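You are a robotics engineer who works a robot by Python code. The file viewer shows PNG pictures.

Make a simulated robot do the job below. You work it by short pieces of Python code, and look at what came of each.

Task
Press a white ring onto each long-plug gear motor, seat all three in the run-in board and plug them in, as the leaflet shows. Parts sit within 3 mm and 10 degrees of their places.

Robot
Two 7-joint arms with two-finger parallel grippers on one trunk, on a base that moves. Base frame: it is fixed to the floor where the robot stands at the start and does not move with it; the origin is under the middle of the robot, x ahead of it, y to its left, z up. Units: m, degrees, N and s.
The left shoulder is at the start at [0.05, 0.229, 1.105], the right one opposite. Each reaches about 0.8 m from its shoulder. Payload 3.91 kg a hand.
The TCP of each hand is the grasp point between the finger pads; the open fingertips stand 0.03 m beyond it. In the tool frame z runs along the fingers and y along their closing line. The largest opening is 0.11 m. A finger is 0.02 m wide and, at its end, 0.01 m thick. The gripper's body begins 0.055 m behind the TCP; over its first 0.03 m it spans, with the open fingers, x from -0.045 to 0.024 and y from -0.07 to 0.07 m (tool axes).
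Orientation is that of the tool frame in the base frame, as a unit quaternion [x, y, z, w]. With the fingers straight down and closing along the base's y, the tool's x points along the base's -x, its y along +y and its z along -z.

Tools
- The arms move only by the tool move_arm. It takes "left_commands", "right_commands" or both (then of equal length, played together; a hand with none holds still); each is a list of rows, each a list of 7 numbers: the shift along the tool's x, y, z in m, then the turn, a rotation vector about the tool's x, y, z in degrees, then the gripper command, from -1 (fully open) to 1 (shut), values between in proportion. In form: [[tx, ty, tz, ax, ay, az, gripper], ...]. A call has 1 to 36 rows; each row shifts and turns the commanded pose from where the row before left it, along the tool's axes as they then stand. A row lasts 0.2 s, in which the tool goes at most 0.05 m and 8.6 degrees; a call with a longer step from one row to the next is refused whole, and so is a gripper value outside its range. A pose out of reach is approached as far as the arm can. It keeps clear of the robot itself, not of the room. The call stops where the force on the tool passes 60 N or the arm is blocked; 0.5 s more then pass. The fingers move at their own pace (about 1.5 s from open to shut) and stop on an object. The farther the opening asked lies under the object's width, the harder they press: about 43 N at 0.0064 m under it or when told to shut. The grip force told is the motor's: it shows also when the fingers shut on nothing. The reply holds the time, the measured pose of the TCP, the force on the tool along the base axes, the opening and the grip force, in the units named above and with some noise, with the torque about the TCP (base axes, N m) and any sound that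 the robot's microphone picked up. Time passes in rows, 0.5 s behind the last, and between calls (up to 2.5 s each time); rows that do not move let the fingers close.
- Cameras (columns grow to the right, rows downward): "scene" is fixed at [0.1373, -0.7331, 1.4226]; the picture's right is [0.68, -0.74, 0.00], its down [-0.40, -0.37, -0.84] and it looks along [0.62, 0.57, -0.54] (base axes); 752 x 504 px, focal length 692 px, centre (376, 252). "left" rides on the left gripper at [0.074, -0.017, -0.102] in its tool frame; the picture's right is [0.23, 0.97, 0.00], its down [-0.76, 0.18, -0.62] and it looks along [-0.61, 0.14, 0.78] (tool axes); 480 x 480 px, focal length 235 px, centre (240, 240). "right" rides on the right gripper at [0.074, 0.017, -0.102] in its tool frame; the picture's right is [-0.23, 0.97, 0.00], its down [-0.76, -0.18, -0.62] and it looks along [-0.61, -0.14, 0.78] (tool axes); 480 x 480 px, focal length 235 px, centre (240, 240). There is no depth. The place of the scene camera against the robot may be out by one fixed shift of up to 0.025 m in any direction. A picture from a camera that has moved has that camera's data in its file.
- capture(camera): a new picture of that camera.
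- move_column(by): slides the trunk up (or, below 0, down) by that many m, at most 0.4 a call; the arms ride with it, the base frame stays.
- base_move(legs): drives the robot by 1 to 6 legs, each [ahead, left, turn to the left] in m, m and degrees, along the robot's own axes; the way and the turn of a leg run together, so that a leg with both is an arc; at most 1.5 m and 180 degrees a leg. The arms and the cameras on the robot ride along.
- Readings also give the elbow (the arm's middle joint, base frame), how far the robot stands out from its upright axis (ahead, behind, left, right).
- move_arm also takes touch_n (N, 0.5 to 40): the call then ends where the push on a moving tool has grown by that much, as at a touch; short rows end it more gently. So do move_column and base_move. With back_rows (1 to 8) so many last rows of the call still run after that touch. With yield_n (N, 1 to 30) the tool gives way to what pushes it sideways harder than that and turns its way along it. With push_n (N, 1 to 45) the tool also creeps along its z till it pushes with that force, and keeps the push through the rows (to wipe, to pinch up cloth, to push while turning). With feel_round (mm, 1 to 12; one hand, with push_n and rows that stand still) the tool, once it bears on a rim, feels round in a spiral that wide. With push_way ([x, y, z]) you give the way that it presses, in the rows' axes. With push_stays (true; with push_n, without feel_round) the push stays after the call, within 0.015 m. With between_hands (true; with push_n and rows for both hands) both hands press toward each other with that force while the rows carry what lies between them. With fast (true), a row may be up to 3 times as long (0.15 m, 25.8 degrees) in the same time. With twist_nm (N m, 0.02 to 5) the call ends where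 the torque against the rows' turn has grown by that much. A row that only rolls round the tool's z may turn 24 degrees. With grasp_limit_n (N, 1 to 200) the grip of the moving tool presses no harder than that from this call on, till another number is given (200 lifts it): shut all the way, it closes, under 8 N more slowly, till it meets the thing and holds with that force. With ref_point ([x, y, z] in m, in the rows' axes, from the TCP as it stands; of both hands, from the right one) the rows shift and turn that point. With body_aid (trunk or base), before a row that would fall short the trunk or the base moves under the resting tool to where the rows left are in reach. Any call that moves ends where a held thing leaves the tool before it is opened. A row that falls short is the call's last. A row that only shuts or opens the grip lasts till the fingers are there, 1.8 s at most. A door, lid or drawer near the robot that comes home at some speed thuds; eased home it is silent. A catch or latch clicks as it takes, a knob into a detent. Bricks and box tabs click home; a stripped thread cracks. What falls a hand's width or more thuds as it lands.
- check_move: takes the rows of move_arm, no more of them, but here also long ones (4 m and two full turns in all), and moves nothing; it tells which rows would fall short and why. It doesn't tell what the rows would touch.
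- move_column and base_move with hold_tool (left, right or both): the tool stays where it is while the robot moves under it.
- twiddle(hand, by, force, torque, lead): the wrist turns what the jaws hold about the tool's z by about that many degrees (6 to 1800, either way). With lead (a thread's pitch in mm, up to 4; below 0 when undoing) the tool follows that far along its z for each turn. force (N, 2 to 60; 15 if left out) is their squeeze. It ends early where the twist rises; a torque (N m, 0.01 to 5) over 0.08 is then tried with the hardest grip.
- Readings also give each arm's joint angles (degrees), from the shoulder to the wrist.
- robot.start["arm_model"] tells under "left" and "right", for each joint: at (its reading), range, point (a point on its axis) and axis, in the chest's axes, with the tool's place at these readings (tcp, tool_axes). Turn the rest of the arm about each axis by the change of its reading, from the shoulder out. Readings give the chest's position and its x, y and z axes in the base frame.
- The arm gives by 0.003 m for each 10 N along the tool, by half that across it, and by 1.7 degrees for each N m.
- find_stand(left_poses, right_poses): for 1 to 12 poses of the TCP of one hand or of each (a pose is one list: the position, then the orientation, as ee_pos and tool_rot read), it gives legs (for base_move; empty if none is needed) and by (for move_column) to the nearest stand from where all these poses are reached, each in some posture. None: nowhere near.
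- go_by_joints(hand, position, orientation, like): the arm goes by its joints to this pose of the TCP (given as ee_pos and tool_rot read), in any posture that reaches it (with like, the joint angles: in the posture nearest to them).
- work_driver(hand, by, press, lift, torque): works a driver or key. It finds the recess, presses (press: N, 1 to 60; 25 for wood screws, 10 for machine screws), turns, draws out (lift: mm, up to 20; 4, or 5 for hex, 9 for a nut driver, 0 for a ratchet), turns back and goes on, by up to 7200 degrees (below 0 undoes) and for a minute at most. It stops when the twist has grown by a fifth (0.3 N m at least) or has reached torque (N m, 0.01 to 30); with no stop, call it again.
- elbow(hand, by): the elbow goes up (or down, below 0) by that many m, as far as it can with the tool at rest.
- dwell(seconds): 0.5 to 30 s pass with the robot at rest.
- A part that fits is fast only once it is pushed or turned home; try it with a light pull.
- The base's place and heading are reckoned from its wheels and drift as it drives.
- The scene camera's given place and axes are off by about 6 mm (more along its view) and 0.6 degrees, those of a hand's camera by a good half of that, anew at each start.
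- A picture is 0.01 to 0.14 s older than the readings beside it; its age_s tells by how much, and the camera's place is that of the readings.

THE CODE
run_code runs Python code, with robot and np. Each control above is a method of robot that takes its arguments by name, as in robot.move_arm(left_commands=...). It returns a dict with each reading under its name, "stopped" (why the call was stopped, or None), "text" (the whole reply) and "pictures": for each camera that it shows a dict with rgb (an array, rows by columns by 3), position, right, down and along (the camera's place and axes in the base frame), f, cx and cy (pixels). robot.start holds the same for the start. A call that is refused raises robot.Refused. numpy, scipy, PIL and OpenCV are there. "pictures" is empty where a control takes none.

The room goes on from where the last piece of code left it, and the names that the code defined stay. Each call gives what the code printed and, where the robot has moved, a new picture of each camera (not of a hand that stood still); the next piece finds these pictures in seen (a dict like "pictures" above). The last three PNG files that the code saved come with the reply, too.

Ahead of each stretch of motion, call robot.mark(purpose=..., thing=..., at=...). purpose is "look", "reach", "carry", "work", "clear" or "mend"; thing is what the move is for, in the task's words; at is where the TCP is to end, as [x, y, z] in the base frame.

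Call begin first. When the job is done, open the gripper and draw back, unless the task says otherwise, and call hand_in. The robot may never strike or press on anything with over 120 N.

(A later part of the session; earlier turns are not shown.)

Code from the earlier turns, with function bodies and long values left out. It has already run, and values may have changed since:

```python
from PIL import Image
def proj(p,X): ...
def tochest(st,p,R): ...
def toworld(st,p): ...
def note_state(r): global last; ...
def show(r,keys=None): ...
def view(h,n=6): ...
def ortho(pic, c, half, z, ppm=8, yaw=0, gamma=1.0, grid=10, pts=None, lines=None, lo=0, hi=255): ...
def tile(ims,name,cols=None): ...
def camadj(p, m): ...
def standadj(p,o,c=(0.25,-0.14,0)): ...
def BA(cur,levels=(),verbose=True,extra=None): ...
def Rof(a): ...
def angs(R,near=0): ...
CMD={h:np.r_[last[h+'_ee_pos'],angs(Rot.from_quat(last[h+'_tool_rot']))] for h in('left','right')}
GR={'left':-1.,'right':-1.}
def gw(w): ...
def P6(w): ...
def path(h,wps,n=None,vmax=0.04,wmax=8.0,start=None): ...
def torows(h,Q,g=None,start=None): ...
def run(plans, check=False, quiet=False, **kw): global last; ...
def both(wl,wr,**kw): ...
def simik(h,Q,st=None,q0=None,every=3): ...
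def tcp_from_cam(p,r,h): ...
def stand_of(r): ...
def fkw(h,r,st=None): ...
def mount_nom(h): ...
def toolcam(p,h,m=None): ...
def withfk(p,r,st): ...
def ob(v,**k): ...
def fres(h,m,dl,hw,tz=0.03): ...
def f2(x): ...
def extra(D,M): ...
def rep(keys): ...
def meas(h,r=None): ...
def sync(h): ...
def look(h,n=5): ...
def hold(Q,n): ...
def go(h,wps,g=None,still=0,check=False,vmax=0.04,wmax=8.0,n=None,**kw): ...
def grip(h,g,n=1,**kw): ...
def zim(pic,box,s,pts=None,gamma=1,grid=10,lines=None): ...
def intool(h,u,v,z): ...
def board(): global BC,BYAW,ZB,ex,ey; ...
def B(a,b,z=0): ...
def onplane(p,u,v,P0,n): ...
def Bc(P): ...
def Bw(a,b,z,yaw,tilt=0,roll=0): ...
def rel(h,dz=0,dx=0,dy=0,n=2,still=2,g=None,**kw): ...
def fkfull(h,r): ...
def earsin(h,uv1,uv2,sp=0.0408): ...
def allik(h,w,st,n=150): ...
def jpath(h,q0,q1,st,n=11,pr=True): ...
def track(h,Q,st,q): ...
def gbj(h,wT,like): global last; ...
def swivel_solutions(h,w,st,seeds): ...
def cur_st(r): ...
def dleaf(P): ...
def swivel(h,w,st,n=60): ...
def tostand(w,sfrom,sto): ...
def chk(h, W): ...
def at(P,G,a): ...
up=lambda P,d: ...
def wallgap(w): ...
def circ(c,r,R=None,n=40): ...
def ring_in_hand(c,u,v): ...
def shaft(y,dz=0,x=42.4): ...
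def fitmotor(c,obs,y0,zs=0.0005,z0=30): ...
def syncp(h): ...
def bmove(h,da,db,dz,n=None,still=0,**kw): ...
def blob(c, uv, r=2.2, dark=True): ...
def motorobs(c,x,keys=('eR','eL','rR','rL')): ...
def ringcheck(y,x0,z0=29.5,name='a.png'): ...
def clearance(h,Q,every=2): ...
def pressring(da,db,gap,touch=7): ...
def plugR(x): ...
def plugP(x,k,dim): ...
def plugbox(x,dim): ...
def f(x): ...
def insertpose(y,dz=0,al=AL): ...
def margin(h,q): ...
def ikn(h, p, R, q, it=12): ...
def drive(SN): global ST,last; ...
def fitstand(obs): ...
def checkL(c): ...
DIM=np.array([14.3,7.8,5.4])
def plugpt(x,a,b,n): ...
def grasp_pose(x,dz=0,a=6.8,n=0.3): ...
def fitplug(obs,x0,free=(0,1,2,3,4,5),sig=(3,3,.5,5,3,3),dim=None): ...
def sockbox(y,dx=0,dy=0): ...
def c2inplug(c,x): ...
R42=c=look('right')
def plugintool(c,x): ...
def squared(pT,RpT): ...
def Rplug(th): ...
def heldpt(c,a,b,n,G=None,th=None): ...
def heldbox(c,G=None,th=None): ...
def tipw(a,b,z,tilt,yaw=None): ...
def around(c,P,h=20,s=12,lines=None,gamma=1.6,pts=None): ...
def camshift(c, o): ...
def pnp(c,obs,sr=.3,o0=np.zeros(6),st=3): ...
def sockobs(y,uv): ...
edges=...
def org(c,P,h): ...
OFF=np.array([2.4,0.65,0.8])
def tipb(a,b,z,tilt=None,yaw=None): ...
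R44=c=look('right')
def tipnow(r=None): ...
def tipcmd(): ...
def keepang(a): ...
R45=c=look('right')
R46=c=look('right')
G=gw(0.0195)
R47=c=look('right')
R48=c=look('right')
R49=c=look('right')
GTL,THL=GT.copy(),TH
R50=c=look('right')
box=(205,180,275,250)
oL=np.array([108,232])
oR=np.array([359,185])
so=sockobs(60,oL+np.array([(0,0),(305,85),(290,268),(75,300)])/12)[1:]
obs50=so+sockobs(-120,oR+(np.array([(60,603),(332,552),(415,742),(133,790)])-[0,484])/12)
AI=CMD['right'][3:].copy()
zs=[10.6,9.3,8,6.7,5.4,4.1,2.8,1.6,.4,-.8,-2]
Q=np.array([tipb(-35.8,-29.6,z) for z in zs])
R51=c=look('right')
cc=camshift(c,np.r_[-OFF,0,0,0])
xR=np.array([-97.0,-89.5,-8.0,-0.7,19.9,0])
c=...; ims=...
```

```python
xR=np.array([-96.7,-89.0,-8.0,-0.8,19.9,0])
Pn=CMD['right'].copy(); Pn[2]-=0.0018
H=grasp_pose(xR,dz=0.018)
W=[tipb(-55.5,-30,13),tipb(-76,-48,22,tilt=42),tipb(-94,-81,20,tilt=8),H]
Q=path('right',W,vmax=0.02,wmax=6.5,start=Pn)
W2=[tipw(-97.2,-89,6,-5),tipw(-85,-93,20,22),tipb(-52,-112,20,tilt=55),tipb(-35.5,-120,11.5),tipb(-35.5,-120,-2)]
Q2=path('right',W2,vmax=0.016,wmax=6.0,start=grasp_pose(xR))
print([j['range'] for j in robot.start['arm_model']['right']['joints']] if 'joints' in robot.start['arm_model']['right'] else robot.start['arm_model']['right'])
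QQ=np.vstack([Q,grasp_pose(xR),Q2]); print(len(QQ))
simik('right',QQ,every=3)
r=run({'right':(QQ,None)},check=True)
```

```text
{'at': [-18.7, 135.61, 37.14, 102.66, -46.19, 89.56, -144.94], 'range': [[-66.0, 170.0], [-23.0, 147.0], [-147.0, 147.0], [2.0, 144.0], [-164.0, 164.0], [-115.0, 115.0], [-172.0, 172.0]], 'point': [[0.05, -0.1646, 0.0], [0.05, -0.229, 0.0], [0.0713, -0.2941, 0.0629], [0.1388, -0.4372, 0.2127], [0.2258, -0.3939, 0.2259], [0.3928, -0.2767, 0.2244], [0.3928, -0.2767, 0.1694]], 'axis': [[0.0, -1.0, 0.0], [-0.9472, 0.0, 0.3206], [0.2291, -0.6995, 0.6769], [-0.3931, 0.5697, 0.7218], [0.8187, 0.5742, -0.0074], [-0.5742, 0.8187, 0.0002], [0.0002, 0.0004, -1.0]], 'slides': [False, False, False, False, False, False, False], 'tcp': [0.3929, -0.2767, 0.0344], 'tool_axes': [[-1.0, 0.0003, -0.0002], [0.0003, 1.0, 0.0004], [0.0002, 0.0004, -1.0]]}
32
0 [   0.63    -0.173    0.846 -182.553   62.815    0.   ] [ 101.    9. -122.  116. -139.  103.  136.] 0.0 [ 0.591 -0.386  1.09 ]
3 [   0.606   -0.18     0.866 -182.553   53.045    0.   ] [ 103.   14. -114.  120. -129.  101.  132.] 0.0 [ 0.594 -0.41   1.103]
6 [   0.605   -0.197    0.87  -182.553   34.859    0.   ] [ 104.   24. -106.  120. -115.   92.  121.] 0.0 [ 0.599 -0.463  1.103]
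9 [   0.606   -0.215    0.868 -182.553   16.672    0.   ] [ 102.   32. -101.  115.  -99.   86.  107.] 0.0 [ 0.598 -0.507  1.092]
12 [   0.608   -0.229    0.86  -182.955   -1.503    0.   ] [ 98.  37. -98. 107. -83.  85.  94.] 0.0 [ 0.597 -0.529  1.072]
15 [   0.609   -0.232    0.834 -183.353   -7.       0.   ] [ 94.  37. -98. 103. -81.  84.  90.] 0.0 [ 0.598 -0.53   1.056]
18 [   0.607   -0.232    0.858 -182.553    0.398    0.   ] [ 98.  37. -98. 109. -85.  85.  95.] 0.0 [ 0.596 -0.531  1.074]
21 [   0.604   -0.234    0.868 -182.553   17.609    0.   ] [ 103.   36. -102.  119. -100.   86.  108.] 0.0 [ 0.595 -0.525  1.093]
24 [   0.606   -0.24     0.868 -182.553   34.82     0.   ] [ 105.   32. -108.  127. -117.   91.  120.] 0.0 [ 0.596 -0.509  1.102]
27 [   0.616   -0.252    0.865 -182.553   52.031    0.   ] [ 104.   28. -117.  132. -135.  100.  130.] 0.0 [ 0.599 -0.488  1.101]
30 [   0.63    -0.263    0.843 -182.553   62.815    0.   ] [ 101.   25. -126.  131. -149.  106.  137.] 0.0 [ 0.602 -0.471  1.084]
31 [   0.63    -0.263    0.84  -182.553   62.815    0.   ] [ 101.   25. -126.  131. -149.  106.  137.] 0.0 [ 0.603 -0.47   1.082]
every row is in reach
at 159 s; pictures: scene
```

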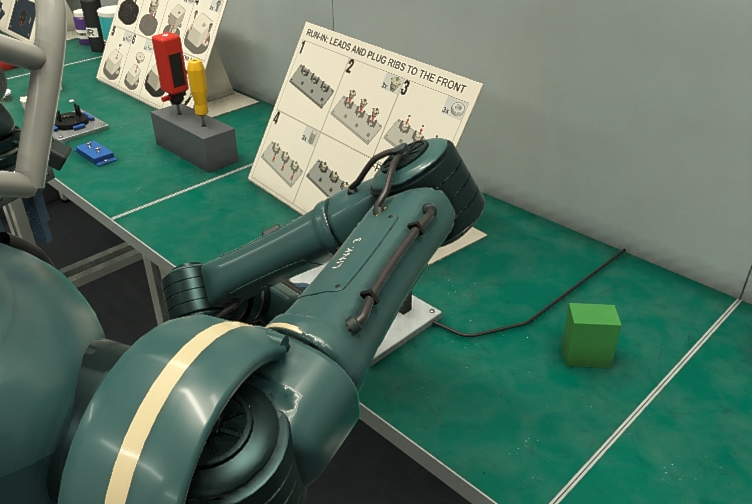

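```python
robot.mark(purpose='clear',thing='plug of the middle gear motor',at=[float(v) for v in Q[1][:3]])
r=run({'right':(np.vstack([Pn,Pn]),np.r_[1,G])})
robot.mark(purpose='reach',thing='plug of the right gear motor',at=[float(v) for v in grasp_pose(xR)[:3]])
r=run({'right':(hold(Q,1),G)})
R52=c=look('right')
print(c2inplug(c,xR))
Image.fromarray(np.clip(c['rgb'],0,255).astype('uint8')).resize((960,960),Image.BICUBIC).save('/tmp/a.png')
tile([around(c,plugpt(xR,7,0,0),h=22,s=14,gamma=1),around(c,plugpt(xR,7,0,0),h=22,s=14,gamma=1,lines=plugbox(xR,DIM))],'/tmp/b.png'); print(org(c,plugpt(xR,7,0,0),22))
```

```text
right rows 2 meas-cmd [ 0.32  0.13 -1.    0.04 -0.29 -0.1 ]
t 159.6 stopped None
right [ 0.6323 -0.1723  0.8429] ypr [177.68  62.52  -0.07] F [-0.3, -0.4, 0.1] M [0.01, 0.01, -0.03] w 0.0197 gf 0.1 q [101.0, 9.6, -121.8, 115.2, -139.2, 102.2, 135.7] elb [0.5928, -0.3868, 1.0903]
  | right joints allow a turn about the tool's z of: [60.0, -330.0]
right rows 16 meas-cmd [-0.91  0.18 -0.09 -0.09 -0.19  0.14]
t 163.0 stopped None
right [ 0.6073 -0.2331  0.8514] ypr [176.68  -7.11  -0.14] F [0.0, 0.6, -1.0] M [0.0, -0.03, 0.0] w 0.0197 gf 0.1 q [96.6, 37.0, -98.4, 103.8, -78.7, 84.3, 89.9] elb [0.5982, -0.5324, 1.0675]
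  | right joints allow a turn about the tool's z of: [80.0, -260.0]
[11.9588  0.2244 17.5211]
[216 177]
at 163 s; pictures: scene, right, a.png, b.png
```

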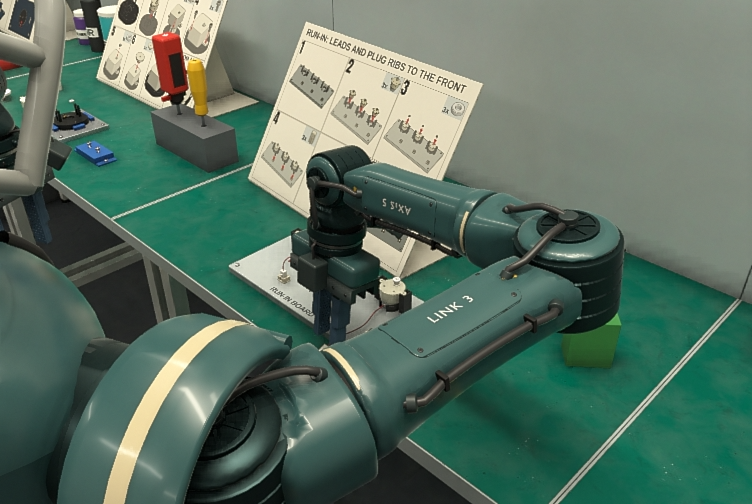

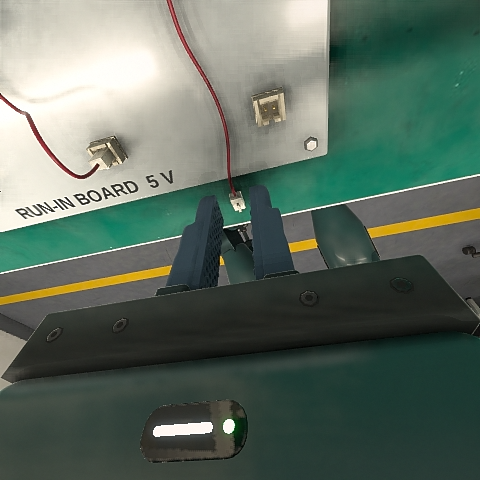

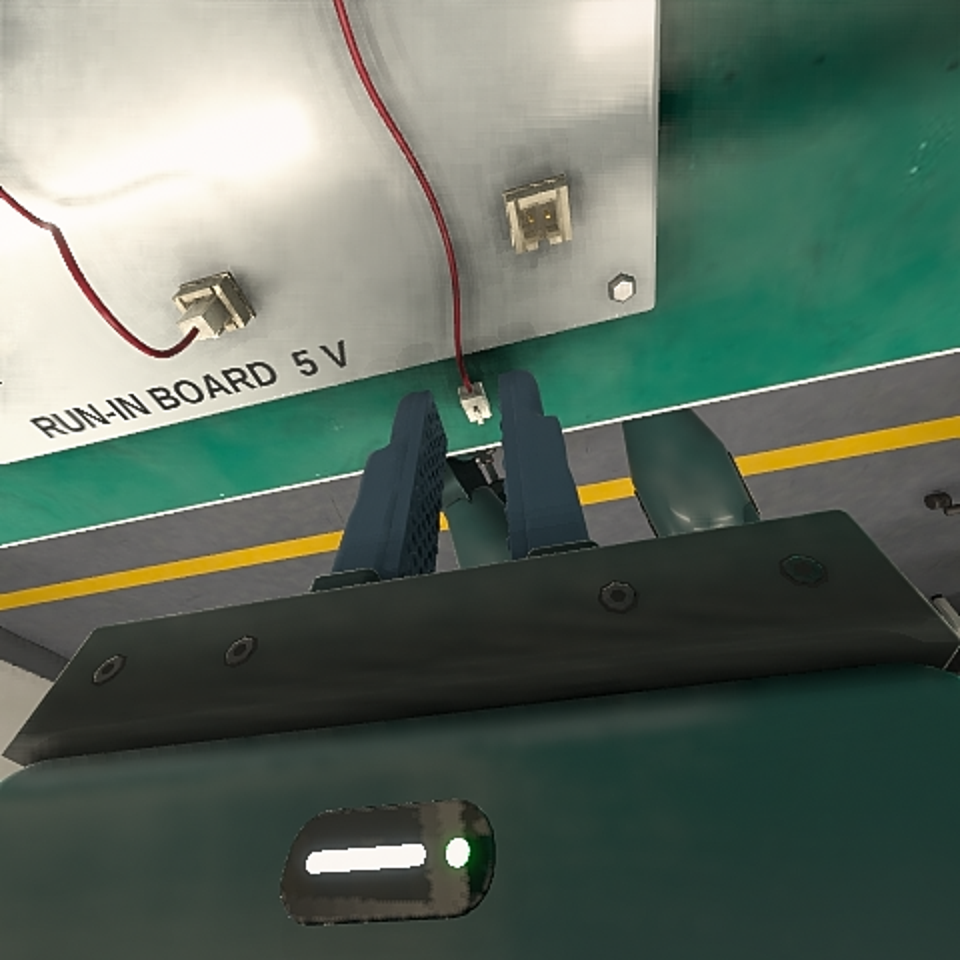

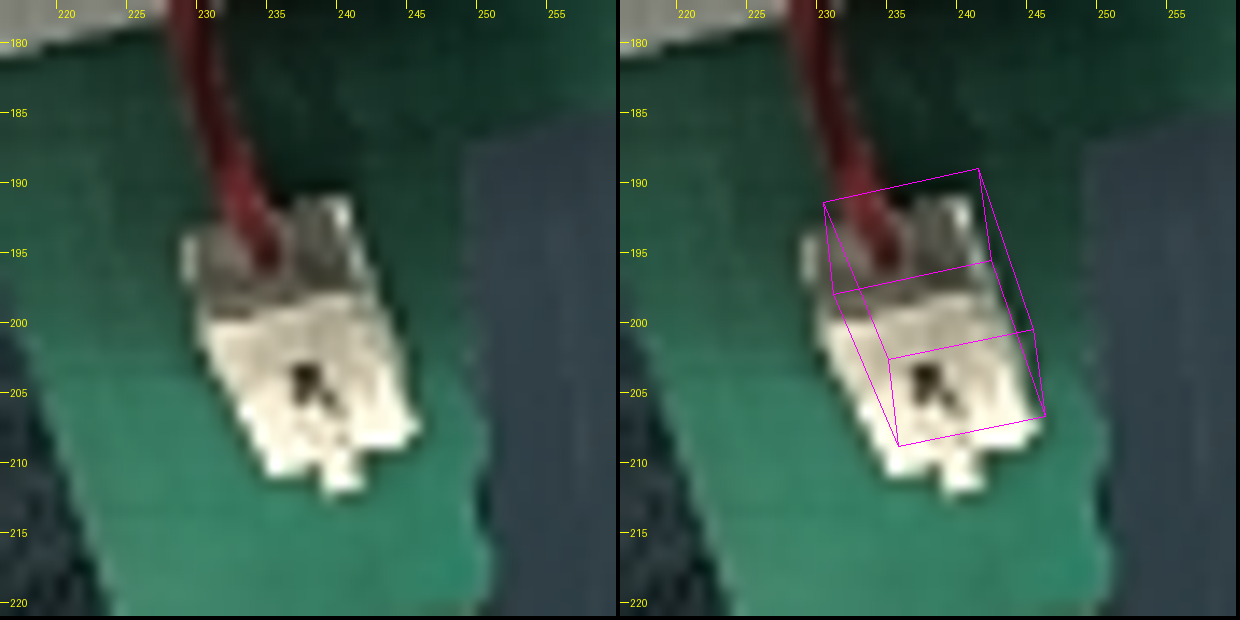

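```python
xRef=np.array([-97.0,0.15,-8.0,-0.8,19.9,0])
ks=[(1,1,1),(1,-1,1),(0,1,1),(0,-1,1),(1,1,-1),(1,-1,-1)]
obsR=[(R52,k,proj(R47,plugP(xRef,k,DIM))+[0.05,0]) for k in ks]
xR=fitplug(obsR,np.array([-96.7,-89.0,-7.7,-0.8,19.9,0]),sig=(5,5,.01,1,.1,.1))
Pg=grasp_pose(xR,a=6.8,n=0.5); Pg[:3]+=[0.0004,-0.0002,0.0]
r=go('right',[Pg],vmax=0.006,still=1)
R53=c=look('right')
print(c2inplug(c,xR))
bx=(218,195,262,239)
tile([zim(R48,bx,12,grid=5),zim(c,bx,12,grid=5),zim(c,bx,12,grid=5,lines=[proj(c,l) for l in plugbox(xR,DIM)])],'/tmp/b.png')
```

```text
plug [-98.05 -87.64  -7.7   -0.78  19.9    0.  ] res [ 0.  -0.  -0.1  0.   0.  -0.1 -0.  -0.   0.1  0.  -0.   0.1]
right rows 7 meas-cmd [ 0.21  0.78 -0.6  -0.19  0.    0.08]
t 164.5 stopped None
right [ 0.6084 -0.23    0.8358] ypr [176.79  -6.88  -0.04] F [-0.2, 0.2, -0.5] M [-0.02, 0.02, -0.03] w 0.0197 gf 0.0 q [94.8, 36.5, -99.4, 103.5, -80.7, 82.6, 90.1] elb [0.5995, -0.5284, 1.0628]
  | right joints allow a turn about the tool's z of: [80.0, -260.0]
[ 7.1356  0.6992 -0.2599]
at 165 s; pictures: scene, right, b.png
```

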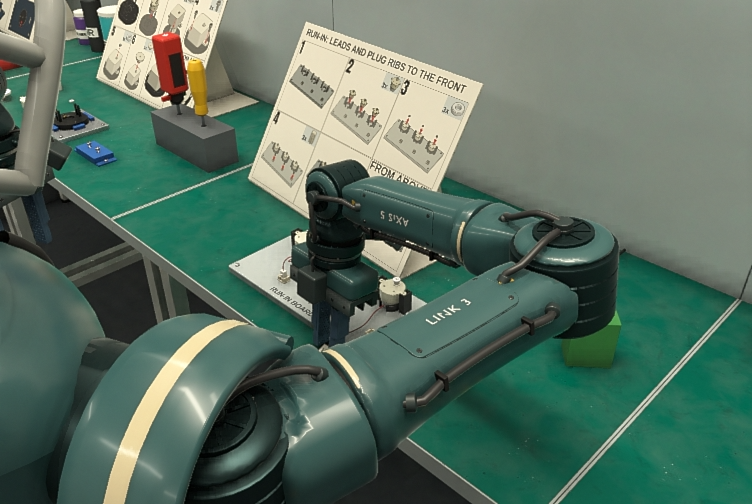

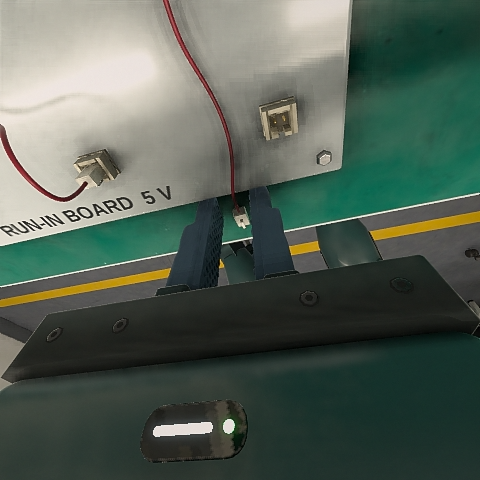

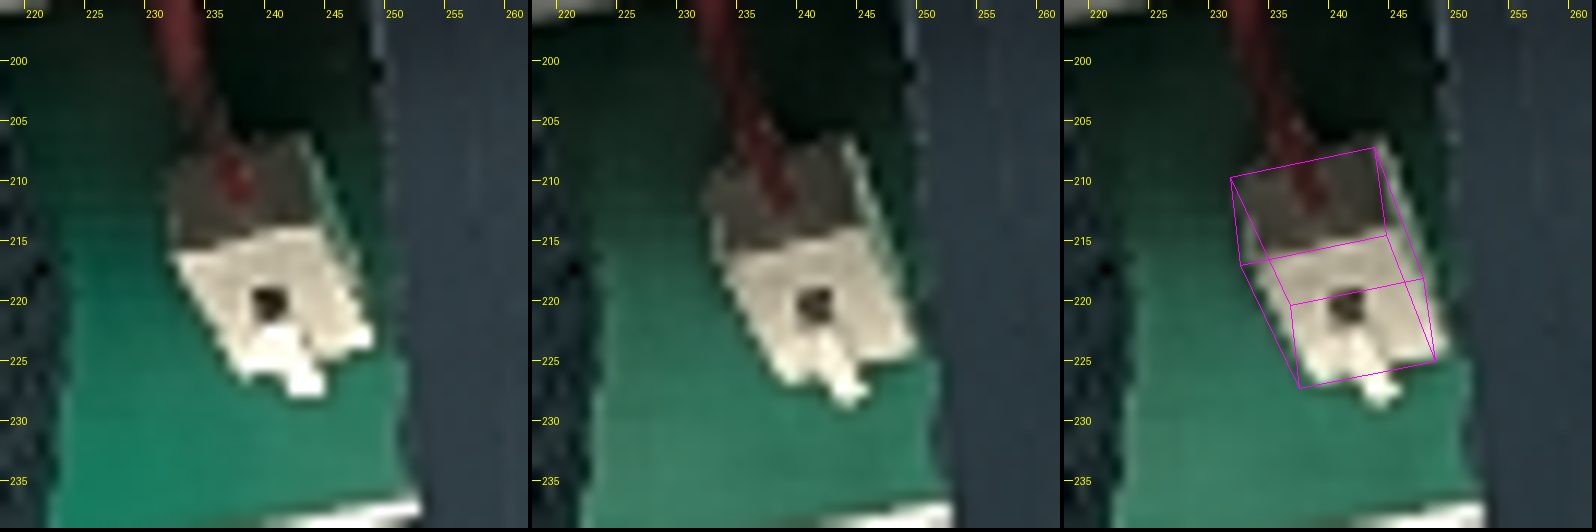

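```python
Pg=CMD['right'].copy(); Pg[:3]+=ex*0.0001-ey*0.0011+np.array([0,0,0.0002])
r=run({'right':(np.array([Pg,Pg,Pg]),np.array([GR['right'],1.0,1.0]))},grasp_limit_n=40)
R54=c=look('right')
print(c2inplug(c,xR), squared(*plugintool(R54,xR)))
bx=(215,195,260,240)
tile([zim(R42,bx,12,gamma=.6),zim(R49,bx,12,gamma=.6),zim(c,bx,12,gamma=.6)],'/tmp/b.png')
```

```text
right rows 3 meas-cmd [ 0.2   0.16 -0.1  -0.19 -0.04  0.05]
t 165.4 stopped None
right [ 0.6069 -0.2323  0.8357] ypr [176.67  -7.11  -0.02] F [0.7, -0.6, 0.1] M [0.0, -0.04, 0.02] w 0.0066 gf 43.1 q [94.9, 36.8, -99.4, 103.7, -80.6, 82.7, 90.0] elb [0.6003, -0.5321, 1.0582]
  | right joints allow a turn about the tool's z of: [80.0, -260.0]
[ 7.4918 -1.0342  0.3695] (array([-0.0162,  0.    ,  0.0337]), np.float64(26.940231897261732))
at 165 s; pictures: scene, right, b.png
```

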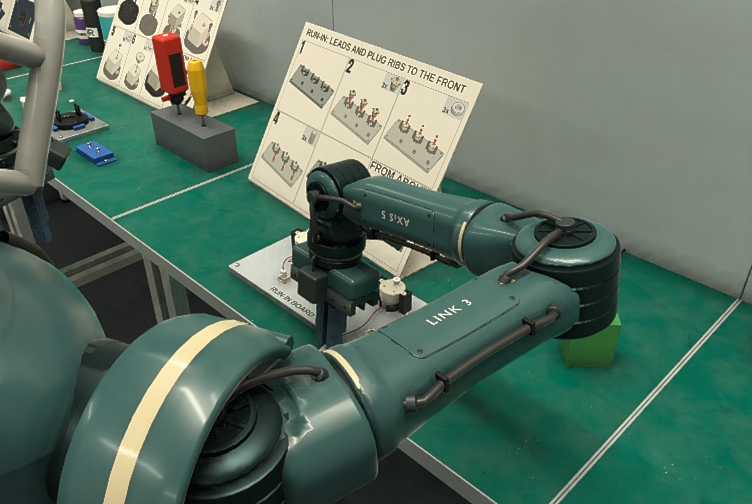

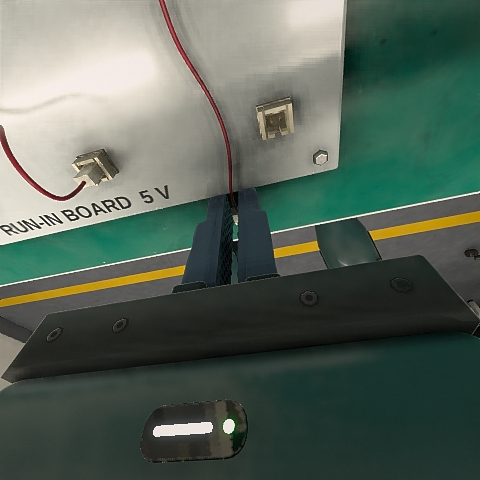

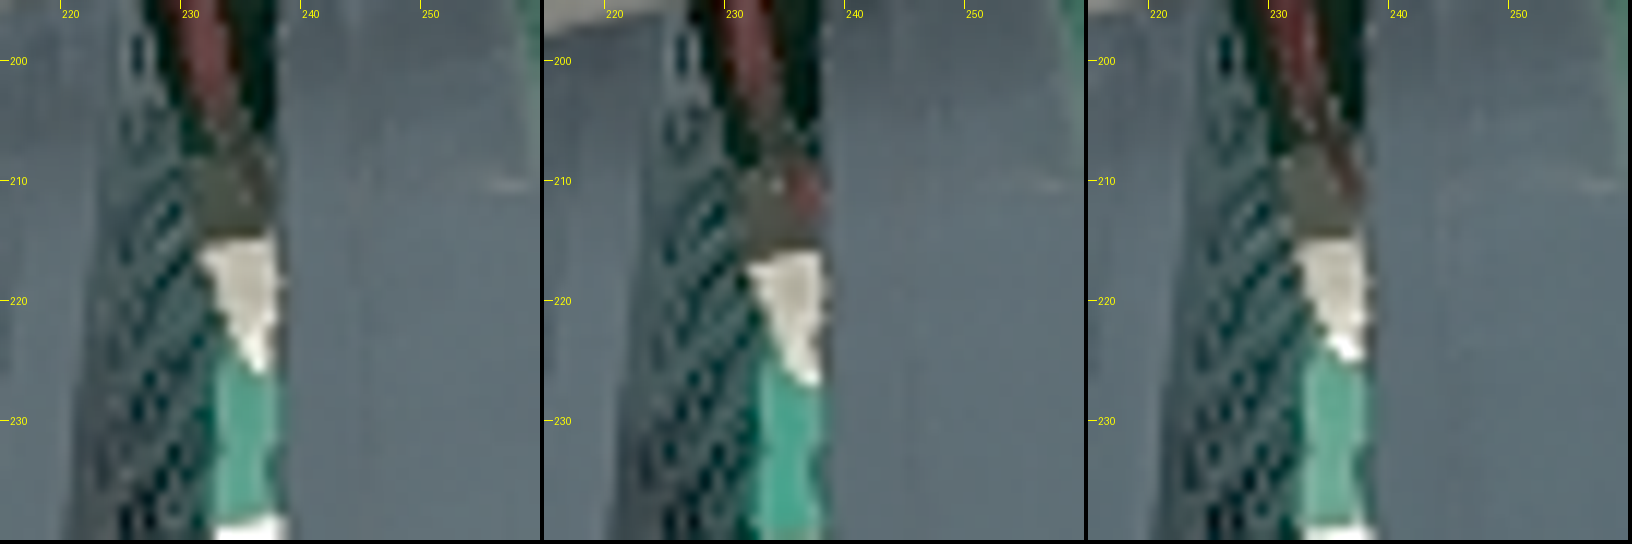

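```python
GT=GTL+np.array([.0003,0,.0002]); TH=THL+1; TI=90-TH
t0=tipcmd()+OFF; print(t0)
W=[tipw(t0[0]+.3,t0[1]-.2,6,-5),tipw(-85,-92.5,20,22),tipb(-52,-111.5,20,tilt=54),tipb(-35.6,-119.8,11.5)]
Q=path('right',W,vmax=0.016,wmax=6.0)
robot.mark(purpose='carry',thing='plug of the right gear motor',at=[float(v) for v in W[-1][:3]])
r=run({'right':(hold(Q,2),None)})
R55=c=look('right')
cc=camshift(c,np.r_[-OFF,0,0,0])
print(Bc(heldpt(cc,0,0,0)),Bc(heldpt(cc,14,0,0)))
bx=(220,200,255,248)
tile([zim(R44,bx,11,gamma=1.2),zim(R50,bx,11,gamma=1.2),zim(cc,bx,11,gamma=1.2),zim(cc,bx,11,gamma=1.2,lines=[proj(cc,l) for l in heldbox(cc)+sockbox(-120)])],'/tmp/b.png')
tile([ortho(cc,B(0,-60,0),(85,125),ZB,ppm=5,yaw=BYAW,lines=edges+sockbox(60)+sockbox(-30)+sockbox(-120),gamma=1.5)],'/tmp/a.png')
tile([zim(R50,(105,228,145,268),12,gamma=2,grid=5),zim(c,(105,228,145,268),12,gamma=2,grid=5)],'/tmp/c.png',2)
```

```text
[-97.3266 -88.9299  -7.8134]
right rows 17 meas-cmd [-1.07 -0.01 -0.67 -0.25 -0.35  0.29]
t 168.9 stopped None
right [ 0.6277 -0.2632  0.8534] ypr [177.18  61.49  -0.48] F [0.0, 0.1, 0.7] M [0.0, -0.03, -0.02] w 0.0066 gf 42.7 q [103.4, 25.6, -125.2, 132.3, -145.7, 104.3, 136.2] elb [0.6005, -0.4749, 1.0967]
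  | right joints allow a turn about the tool's z of: [60.0, -330.0]
[ -36.8466 -119.7826   10.6964] [ -36.7617 -119.8164   24.6961]
at 169 s; pictures: scene, right, b.png, a.png, c.png
```

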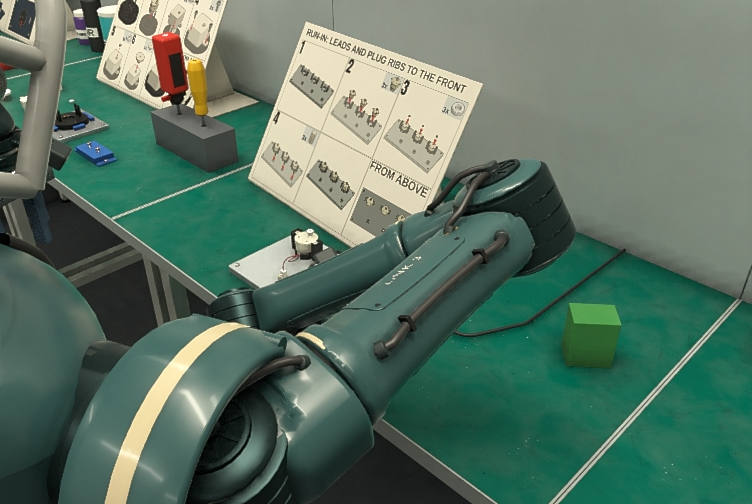

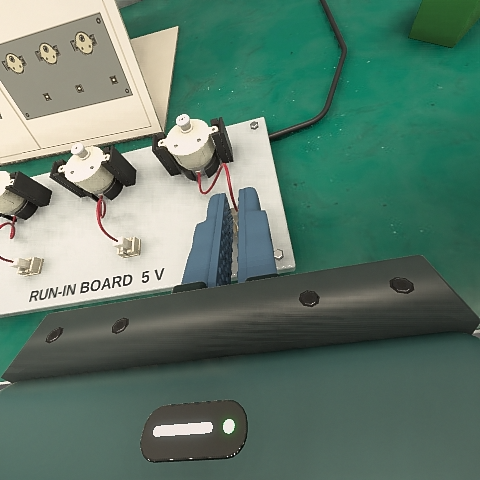

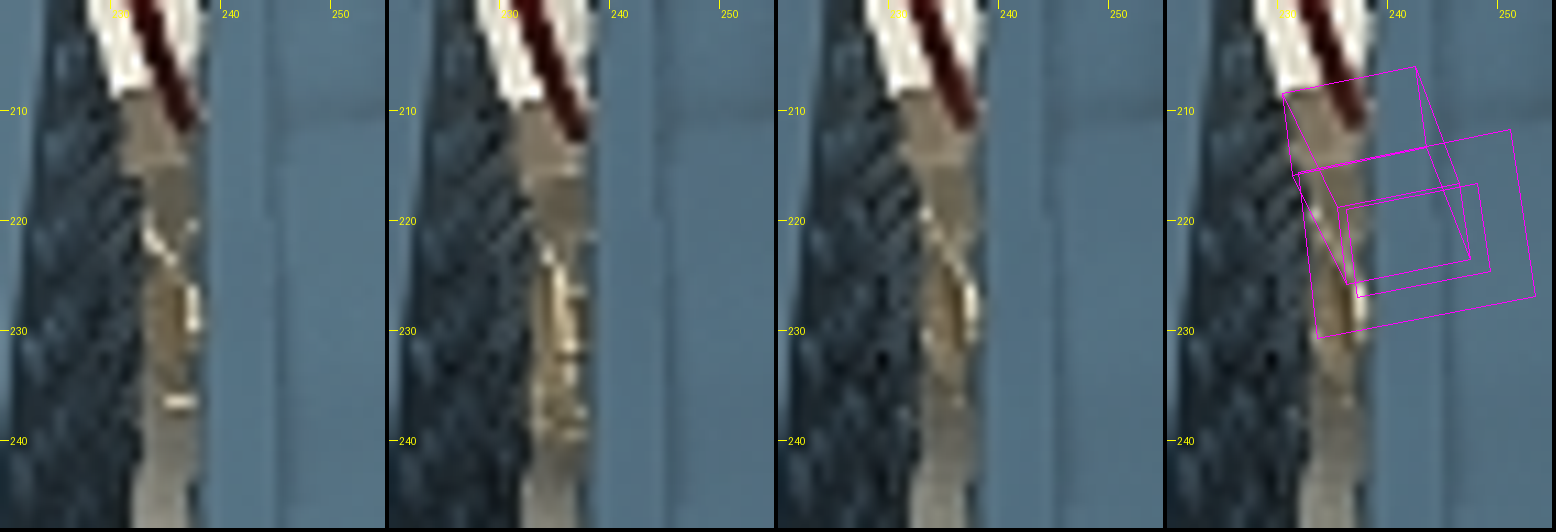

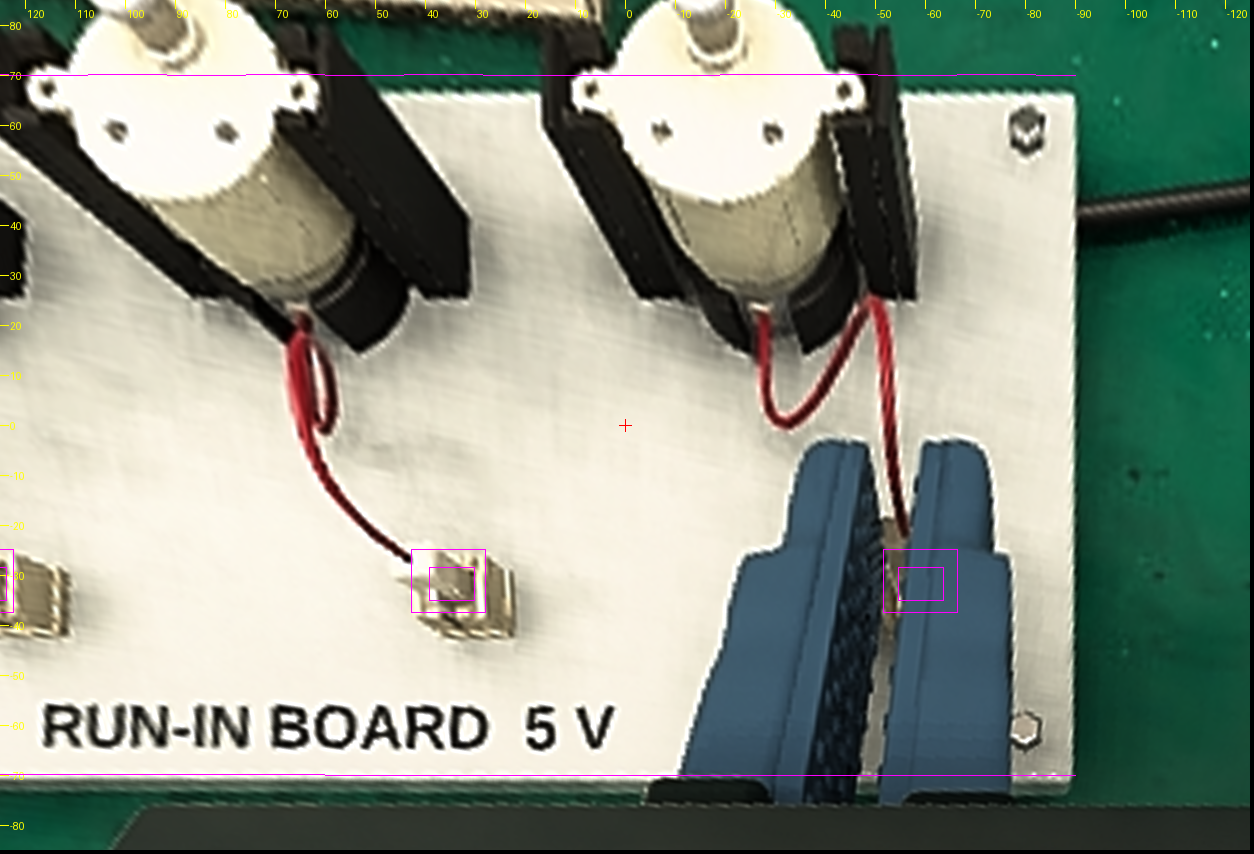

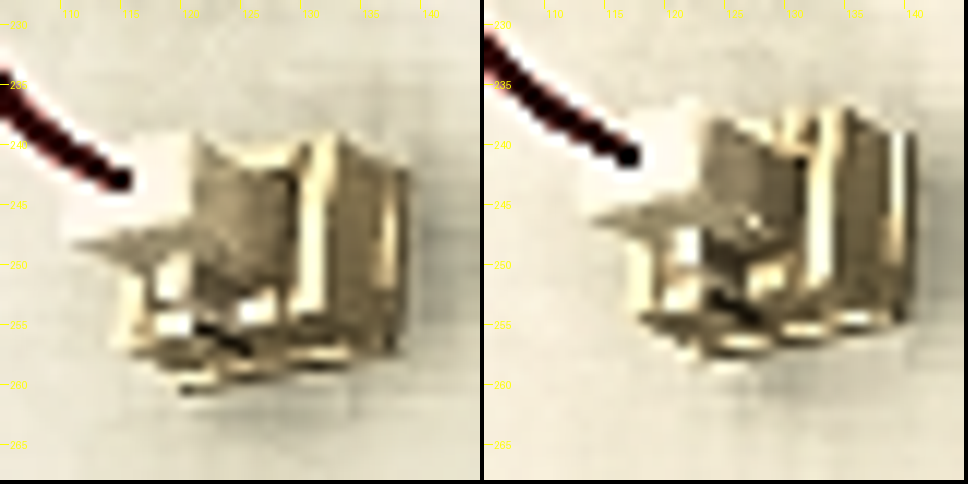

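```python
AI=CMD['right'][3:].copy()
robot.mark(purpose='work',thing='plug of the right gear motor',at=[float(v) for v in tipb(-36,-120.7,2)[:3]])
Q=np.array([tipb(-36,-120.7,z) for z in (10.6,9.5,8.6)])
r=run({'right':(Q,None)})
print(tipnow(),tipcmd())
R56=c=look('right'); cc=camshift(c,np.r_[-OFF,0,0,0])
tile([zim(R55,bx,11,gamma=1.2),zim(cc,bx,11,gamma=1.2),zim(R45,bx,11,gamma=1.2)],'/tmp/b.png')
tile([ortho(cc,B(0,-60,0),(85,125),ZB,ppm=5,yaw=BYAW,lines=edges+sockbox(60)+sockbox(-30)+sockbox(-120),gamma=1.5)],'/tmp/a.png')
```

```text
right rows 3 meas-cmd [ 0.64  0.51 -0.97 -0.35 -0.4   0.25]
t 170.1 stopped None
right [ 0.6279 -0.264   0.8485] ypr [177.31  61.33  -0.26] F [-2.1, -1.0, -0.2] M [0.0, 0.03, -0.04] w 0.0066 gf 43.6 q [103.0, 25.6, -125.5, 131.9, -146.1, 104.1, 136.3] elb [0.6011, -0.4765, 1.0911]
  | right joints allow a turn about the tool's z of: [60.0, -330.0]
[ -35.5861 -120.1439    7.475 ] [ -36.  -120.7    8.6]
at 170 s; pictures: scene, right, b.png, a.png
```

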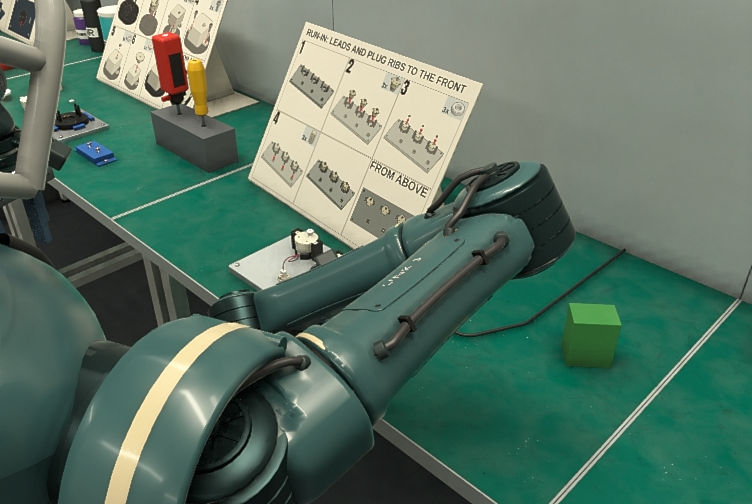

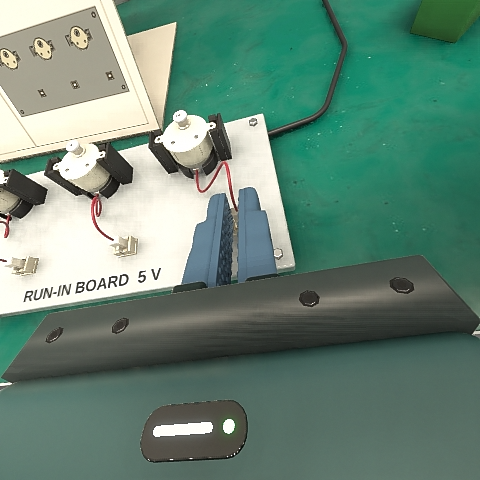

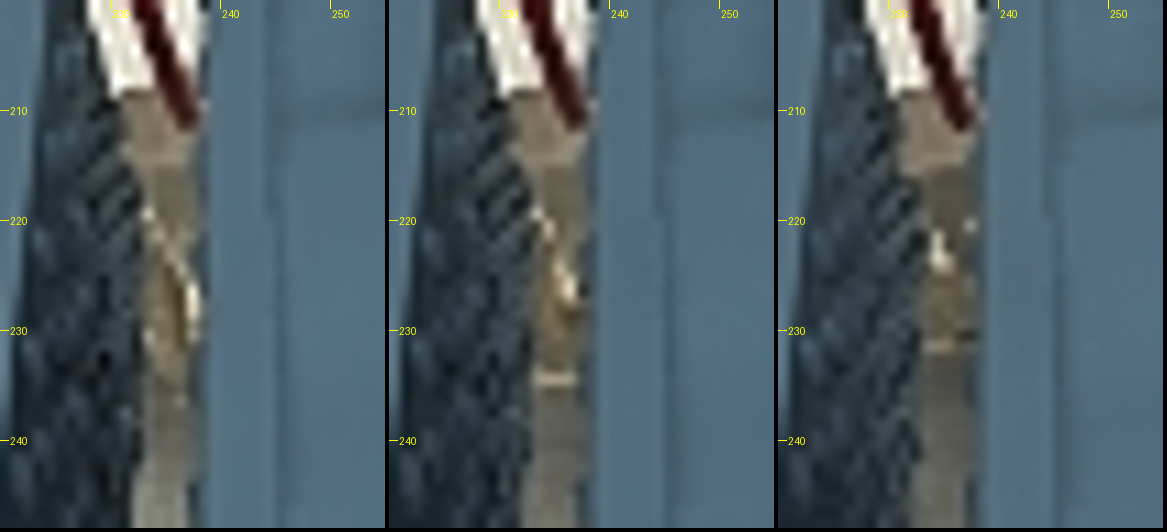

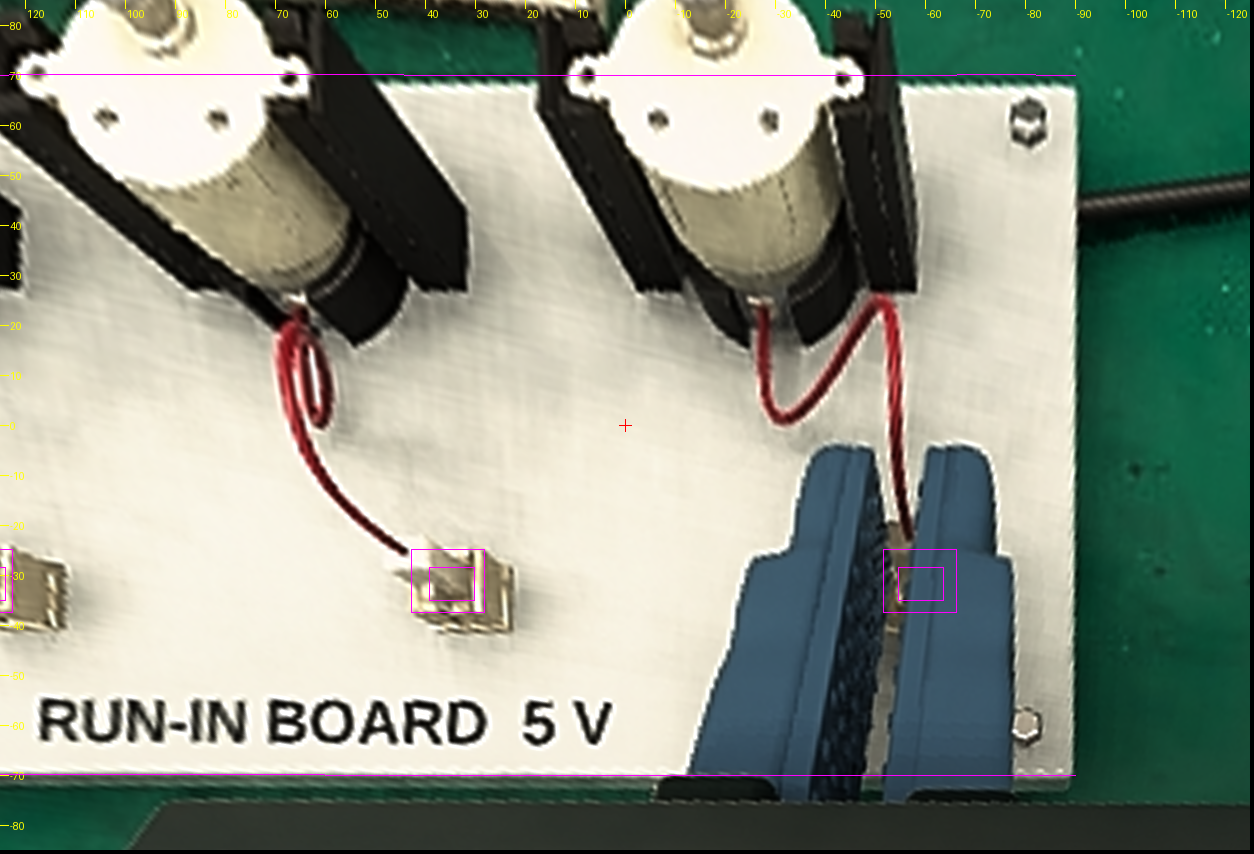

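```python
zs=[7.4,6.2,5,3.8,2.6,1.4,.2,-1,-2.2]
Q=np.array([tipb(-36,-121.0,z) for z in zs])
r=run({'right':(Q,None)},touch_n=7)
CMD['right'][3:]=AI
print(tipnow(),tipcmd())
R57=c=look('right'); cc=camshift(c,np.r_[-OFF,0,0,0])
tile([zim(R45,bx,11,gamma=1.2),zim(R51,bx,11,gamma=1.2),zim(cc,bx,11,gamma=1.2)],'/tmp/b.png')
```

```text
right rows 9 meas-cmd [-0.6   0.95  5.79 -0.35  0.29  0.25]
t 172.1 stopped stopped in row 7 (right hand): the force on the tool changed by as much as was asked; the commanded pose now lies on the row's line, as far along as the tool got
right [ 0.6271 -0.2631  0.8454] ypr [177.7   62.01  -0.05] F [-0.3, 0.4, 0.0] M [0.0, 0.03, 0.05] w 0.0066 gf 43.3 q [102.1, 25.0, -126.0, 131.7, -147.2, 105.0, 137.0] elb [0.6022, -0.4715, 1.0881]
  | right joints allow a turn about the tool's z of: [50.0, -330.0]
  | heard: snap
  | stopped in row 7 (right hand): the force on the tool changed by as much as was asked; the commanded pose now lies on the row's line, as far along as the tool got
[ -36.495  -120.0667    3.7043] [ -36.6452 -120.0741    3.5885]
at 172 s; pictures: scene, right, b.png
```

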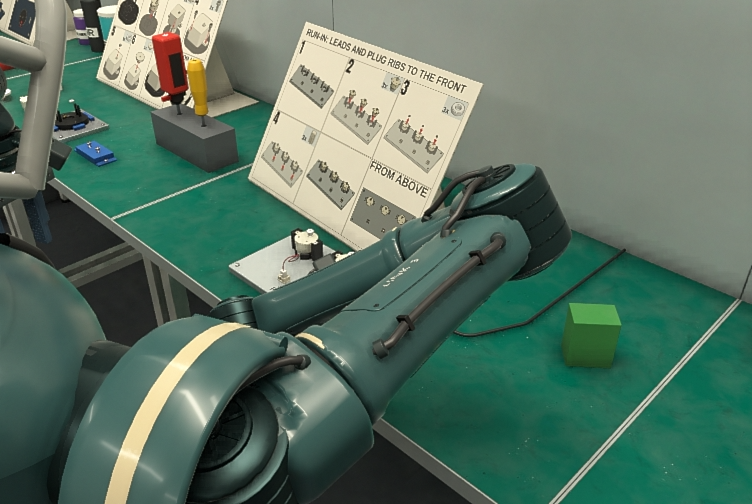

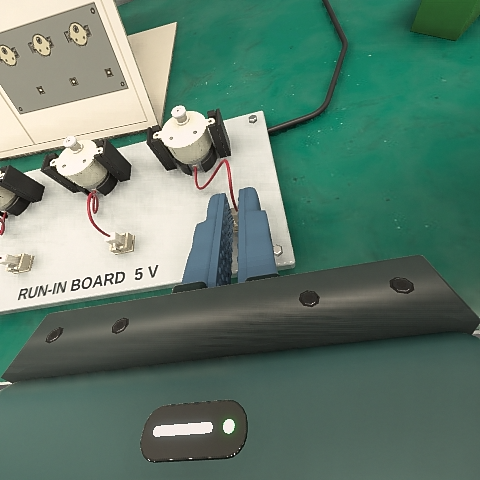

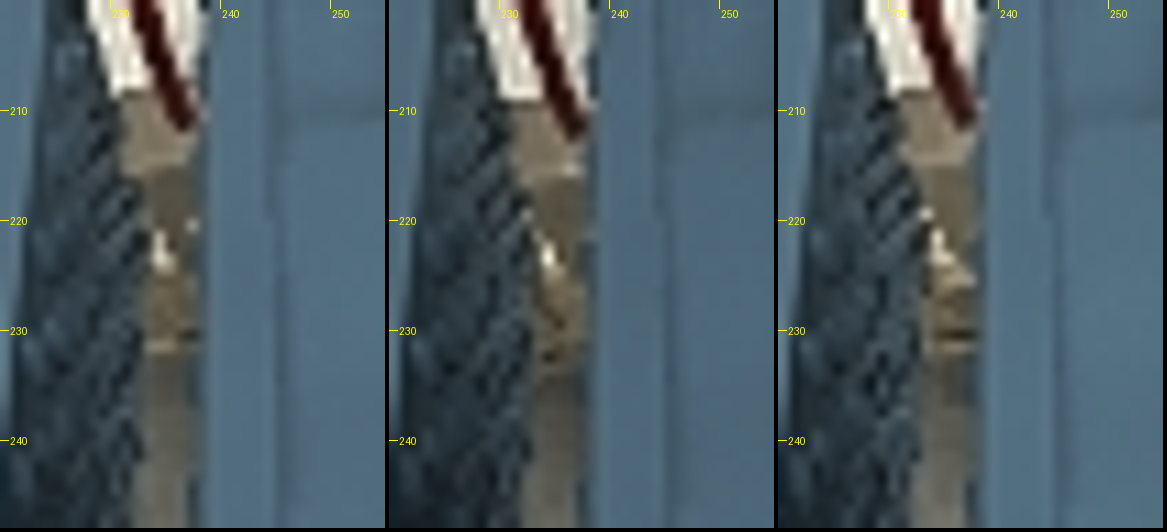

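```python
P0=CMD['right'].copy()
r=bmove('right',0,0,-4.5,n=3,still=2); print('pressed',tipnow(),tipcmd())
R58=look('right')
r=bmove('right',0,0,+6.3,n=4,still=2); print('pulled',tipnow(),tipcmd())
R59=c=look('right')
tile([zim(R46,bx,11,gamma=1.2),zim(R57,bx,11,gamma=1.2),zim(R58,bx,11,gamma=1.2),zim(c,bx,11,gamma=1.2)],'/tmp/b.png')
```

```text
right rows 5 meas-cmd [ 0.81 -0.03  3.64 -0.56  0.48  0.54]
t 173.1 stopped None
right [ 0.6271 -0.2632  0.8452] ypr [177.44  62.26  -0.48] F [-1.8, -0.7, 11.2] M [-0.01, -0.13, -0.04] w 0.0066 gf 43.3 q [101.9, 25.1, -126.1, 131.6, -147.7, 105.0, 137.0] elb [0.6034, -0.4723, 1.0832]
  | right joints allow a turn about the tool's z of: [50.0, -330.0]
pressed [ -35.5841 -119.9755    2.9149] [ -36.6452 -120.0741   -0.9115]
right rows 6 meas-cmd [ 0.51 -0.32 -1.04 -0.11 -0.46  0.34]
t 174.4 stopped None
right [ 0.6275 -0.2633  0.8457] ypr [177.89  61.34  -0.18] F [-2.5, 4.2, -2.4] M [0.1, 0.04, 0.0] w 0.0066 gf 43.3 q [102.3, 25.7, -125.7, 131.9, -147.0, 104.1, 136.3] elb [0.6002, -0.4757, 1.0867]
  | right joints allow a turn about the tool's z of: [50.0, -330.0]
pulled [ -36.3596 -120.2172    4.1649] [ -36.6452 -120.0741    5.3885]
at 174 s; pictures: scene, b.png
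```

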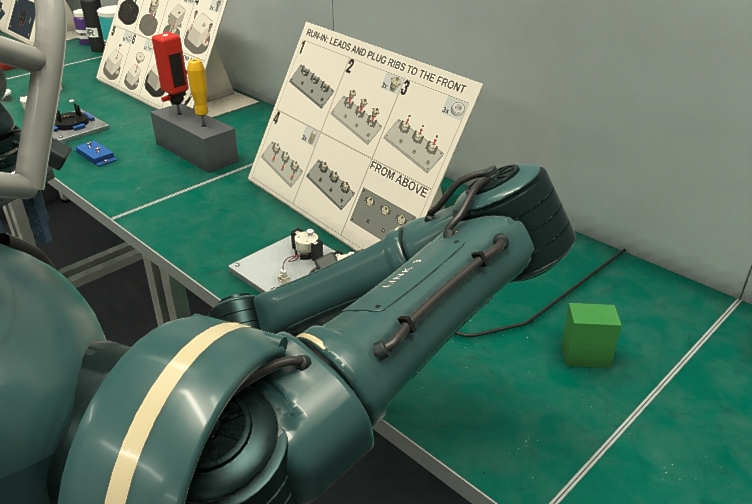

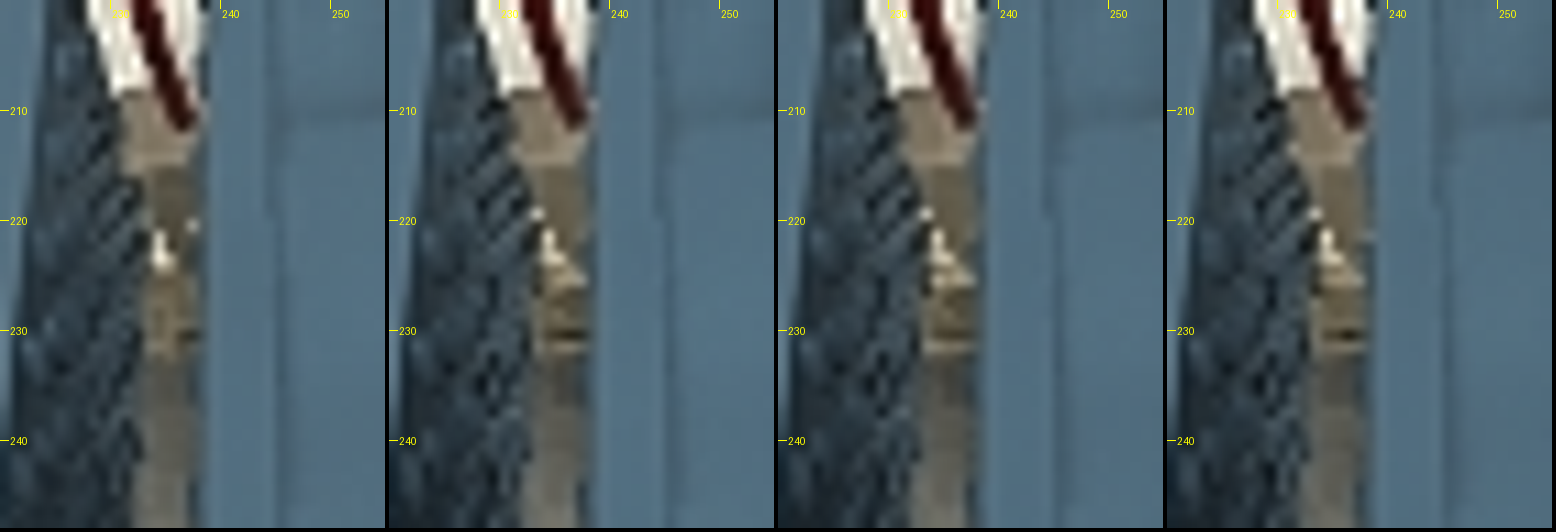

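```python
Pn=CMD['right'].copy(); Pn[2]-=0.0015
W=[tipb(-56.5,-120,15),tipb(-88,-108,48,tilt=48),tipb(-118,-85,85,tilt=36)]
Q=path('right',W,vmax=0.02,wmax=6,start=Pn); print(len(Q))
simik('right',Q,every=2)
r=run({'right':(np.vstack([Pn,Pn,Q]),np.r_[1,[G]*(len(Q)+1)])},check=True)
# what the hand camera will see from there
c=R59; q=Q[-1]; Rn=Rof(q[3:]); d=Rn*c['Rt'].inv()
cn=dict(c); cn['position']=q[:3]+d.apply(c['position']-c['tcp'])
for k in('right','down','along'): cn[k]=d.apply(c[k])
print(proj(cn,np.array([B(-35,y,10) for y in(60,-30,-120)]+[B(40,y,38) for y in(90,0,-90)])).round())
```

```text
9
0 [   0.624   -0.263    0.847 -182.553   61.815    0.   ] [ 102.   25. -125.  132. -146.  105.  137.] 0.0001 [ 0.601 -0.471  1.089]
2 [   0.601   -0.26     0.866 -182.553   59.799    0.   ] [ 103.   24. -121.  136. -140.  109.  137.] 0.0 [ 0.6   -0.466  1.096]
4 [   0.586   -0.25     0.892 -182.553   48.751    0.   ] [ 106.   28. -110.  135. -125.  104.  131.] 0.0 [ 0.596 -0.484  1.113]
6 [   0.57    -0.234    0.921 -182.553   39.541    0.   ] [ 109.   28. -101.  132. -111.  101.  126.] 0.0 [ 0.592 -0.486  1.127]
8 [   0.564   -0.225    0.933 -182.553   36.       0.   ] [ 109.   27.  -97.  130. -105.  101.  124.] 0.0001 [ 0.591 -0.483  1.132]
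every row is in reach
[[105. 175.]
 [184. 156.]
 [272. 134.]
 [ 41.  99.]
 [126.  72.]
 [221.  43.]]
at 174 s; pictures: scene
```

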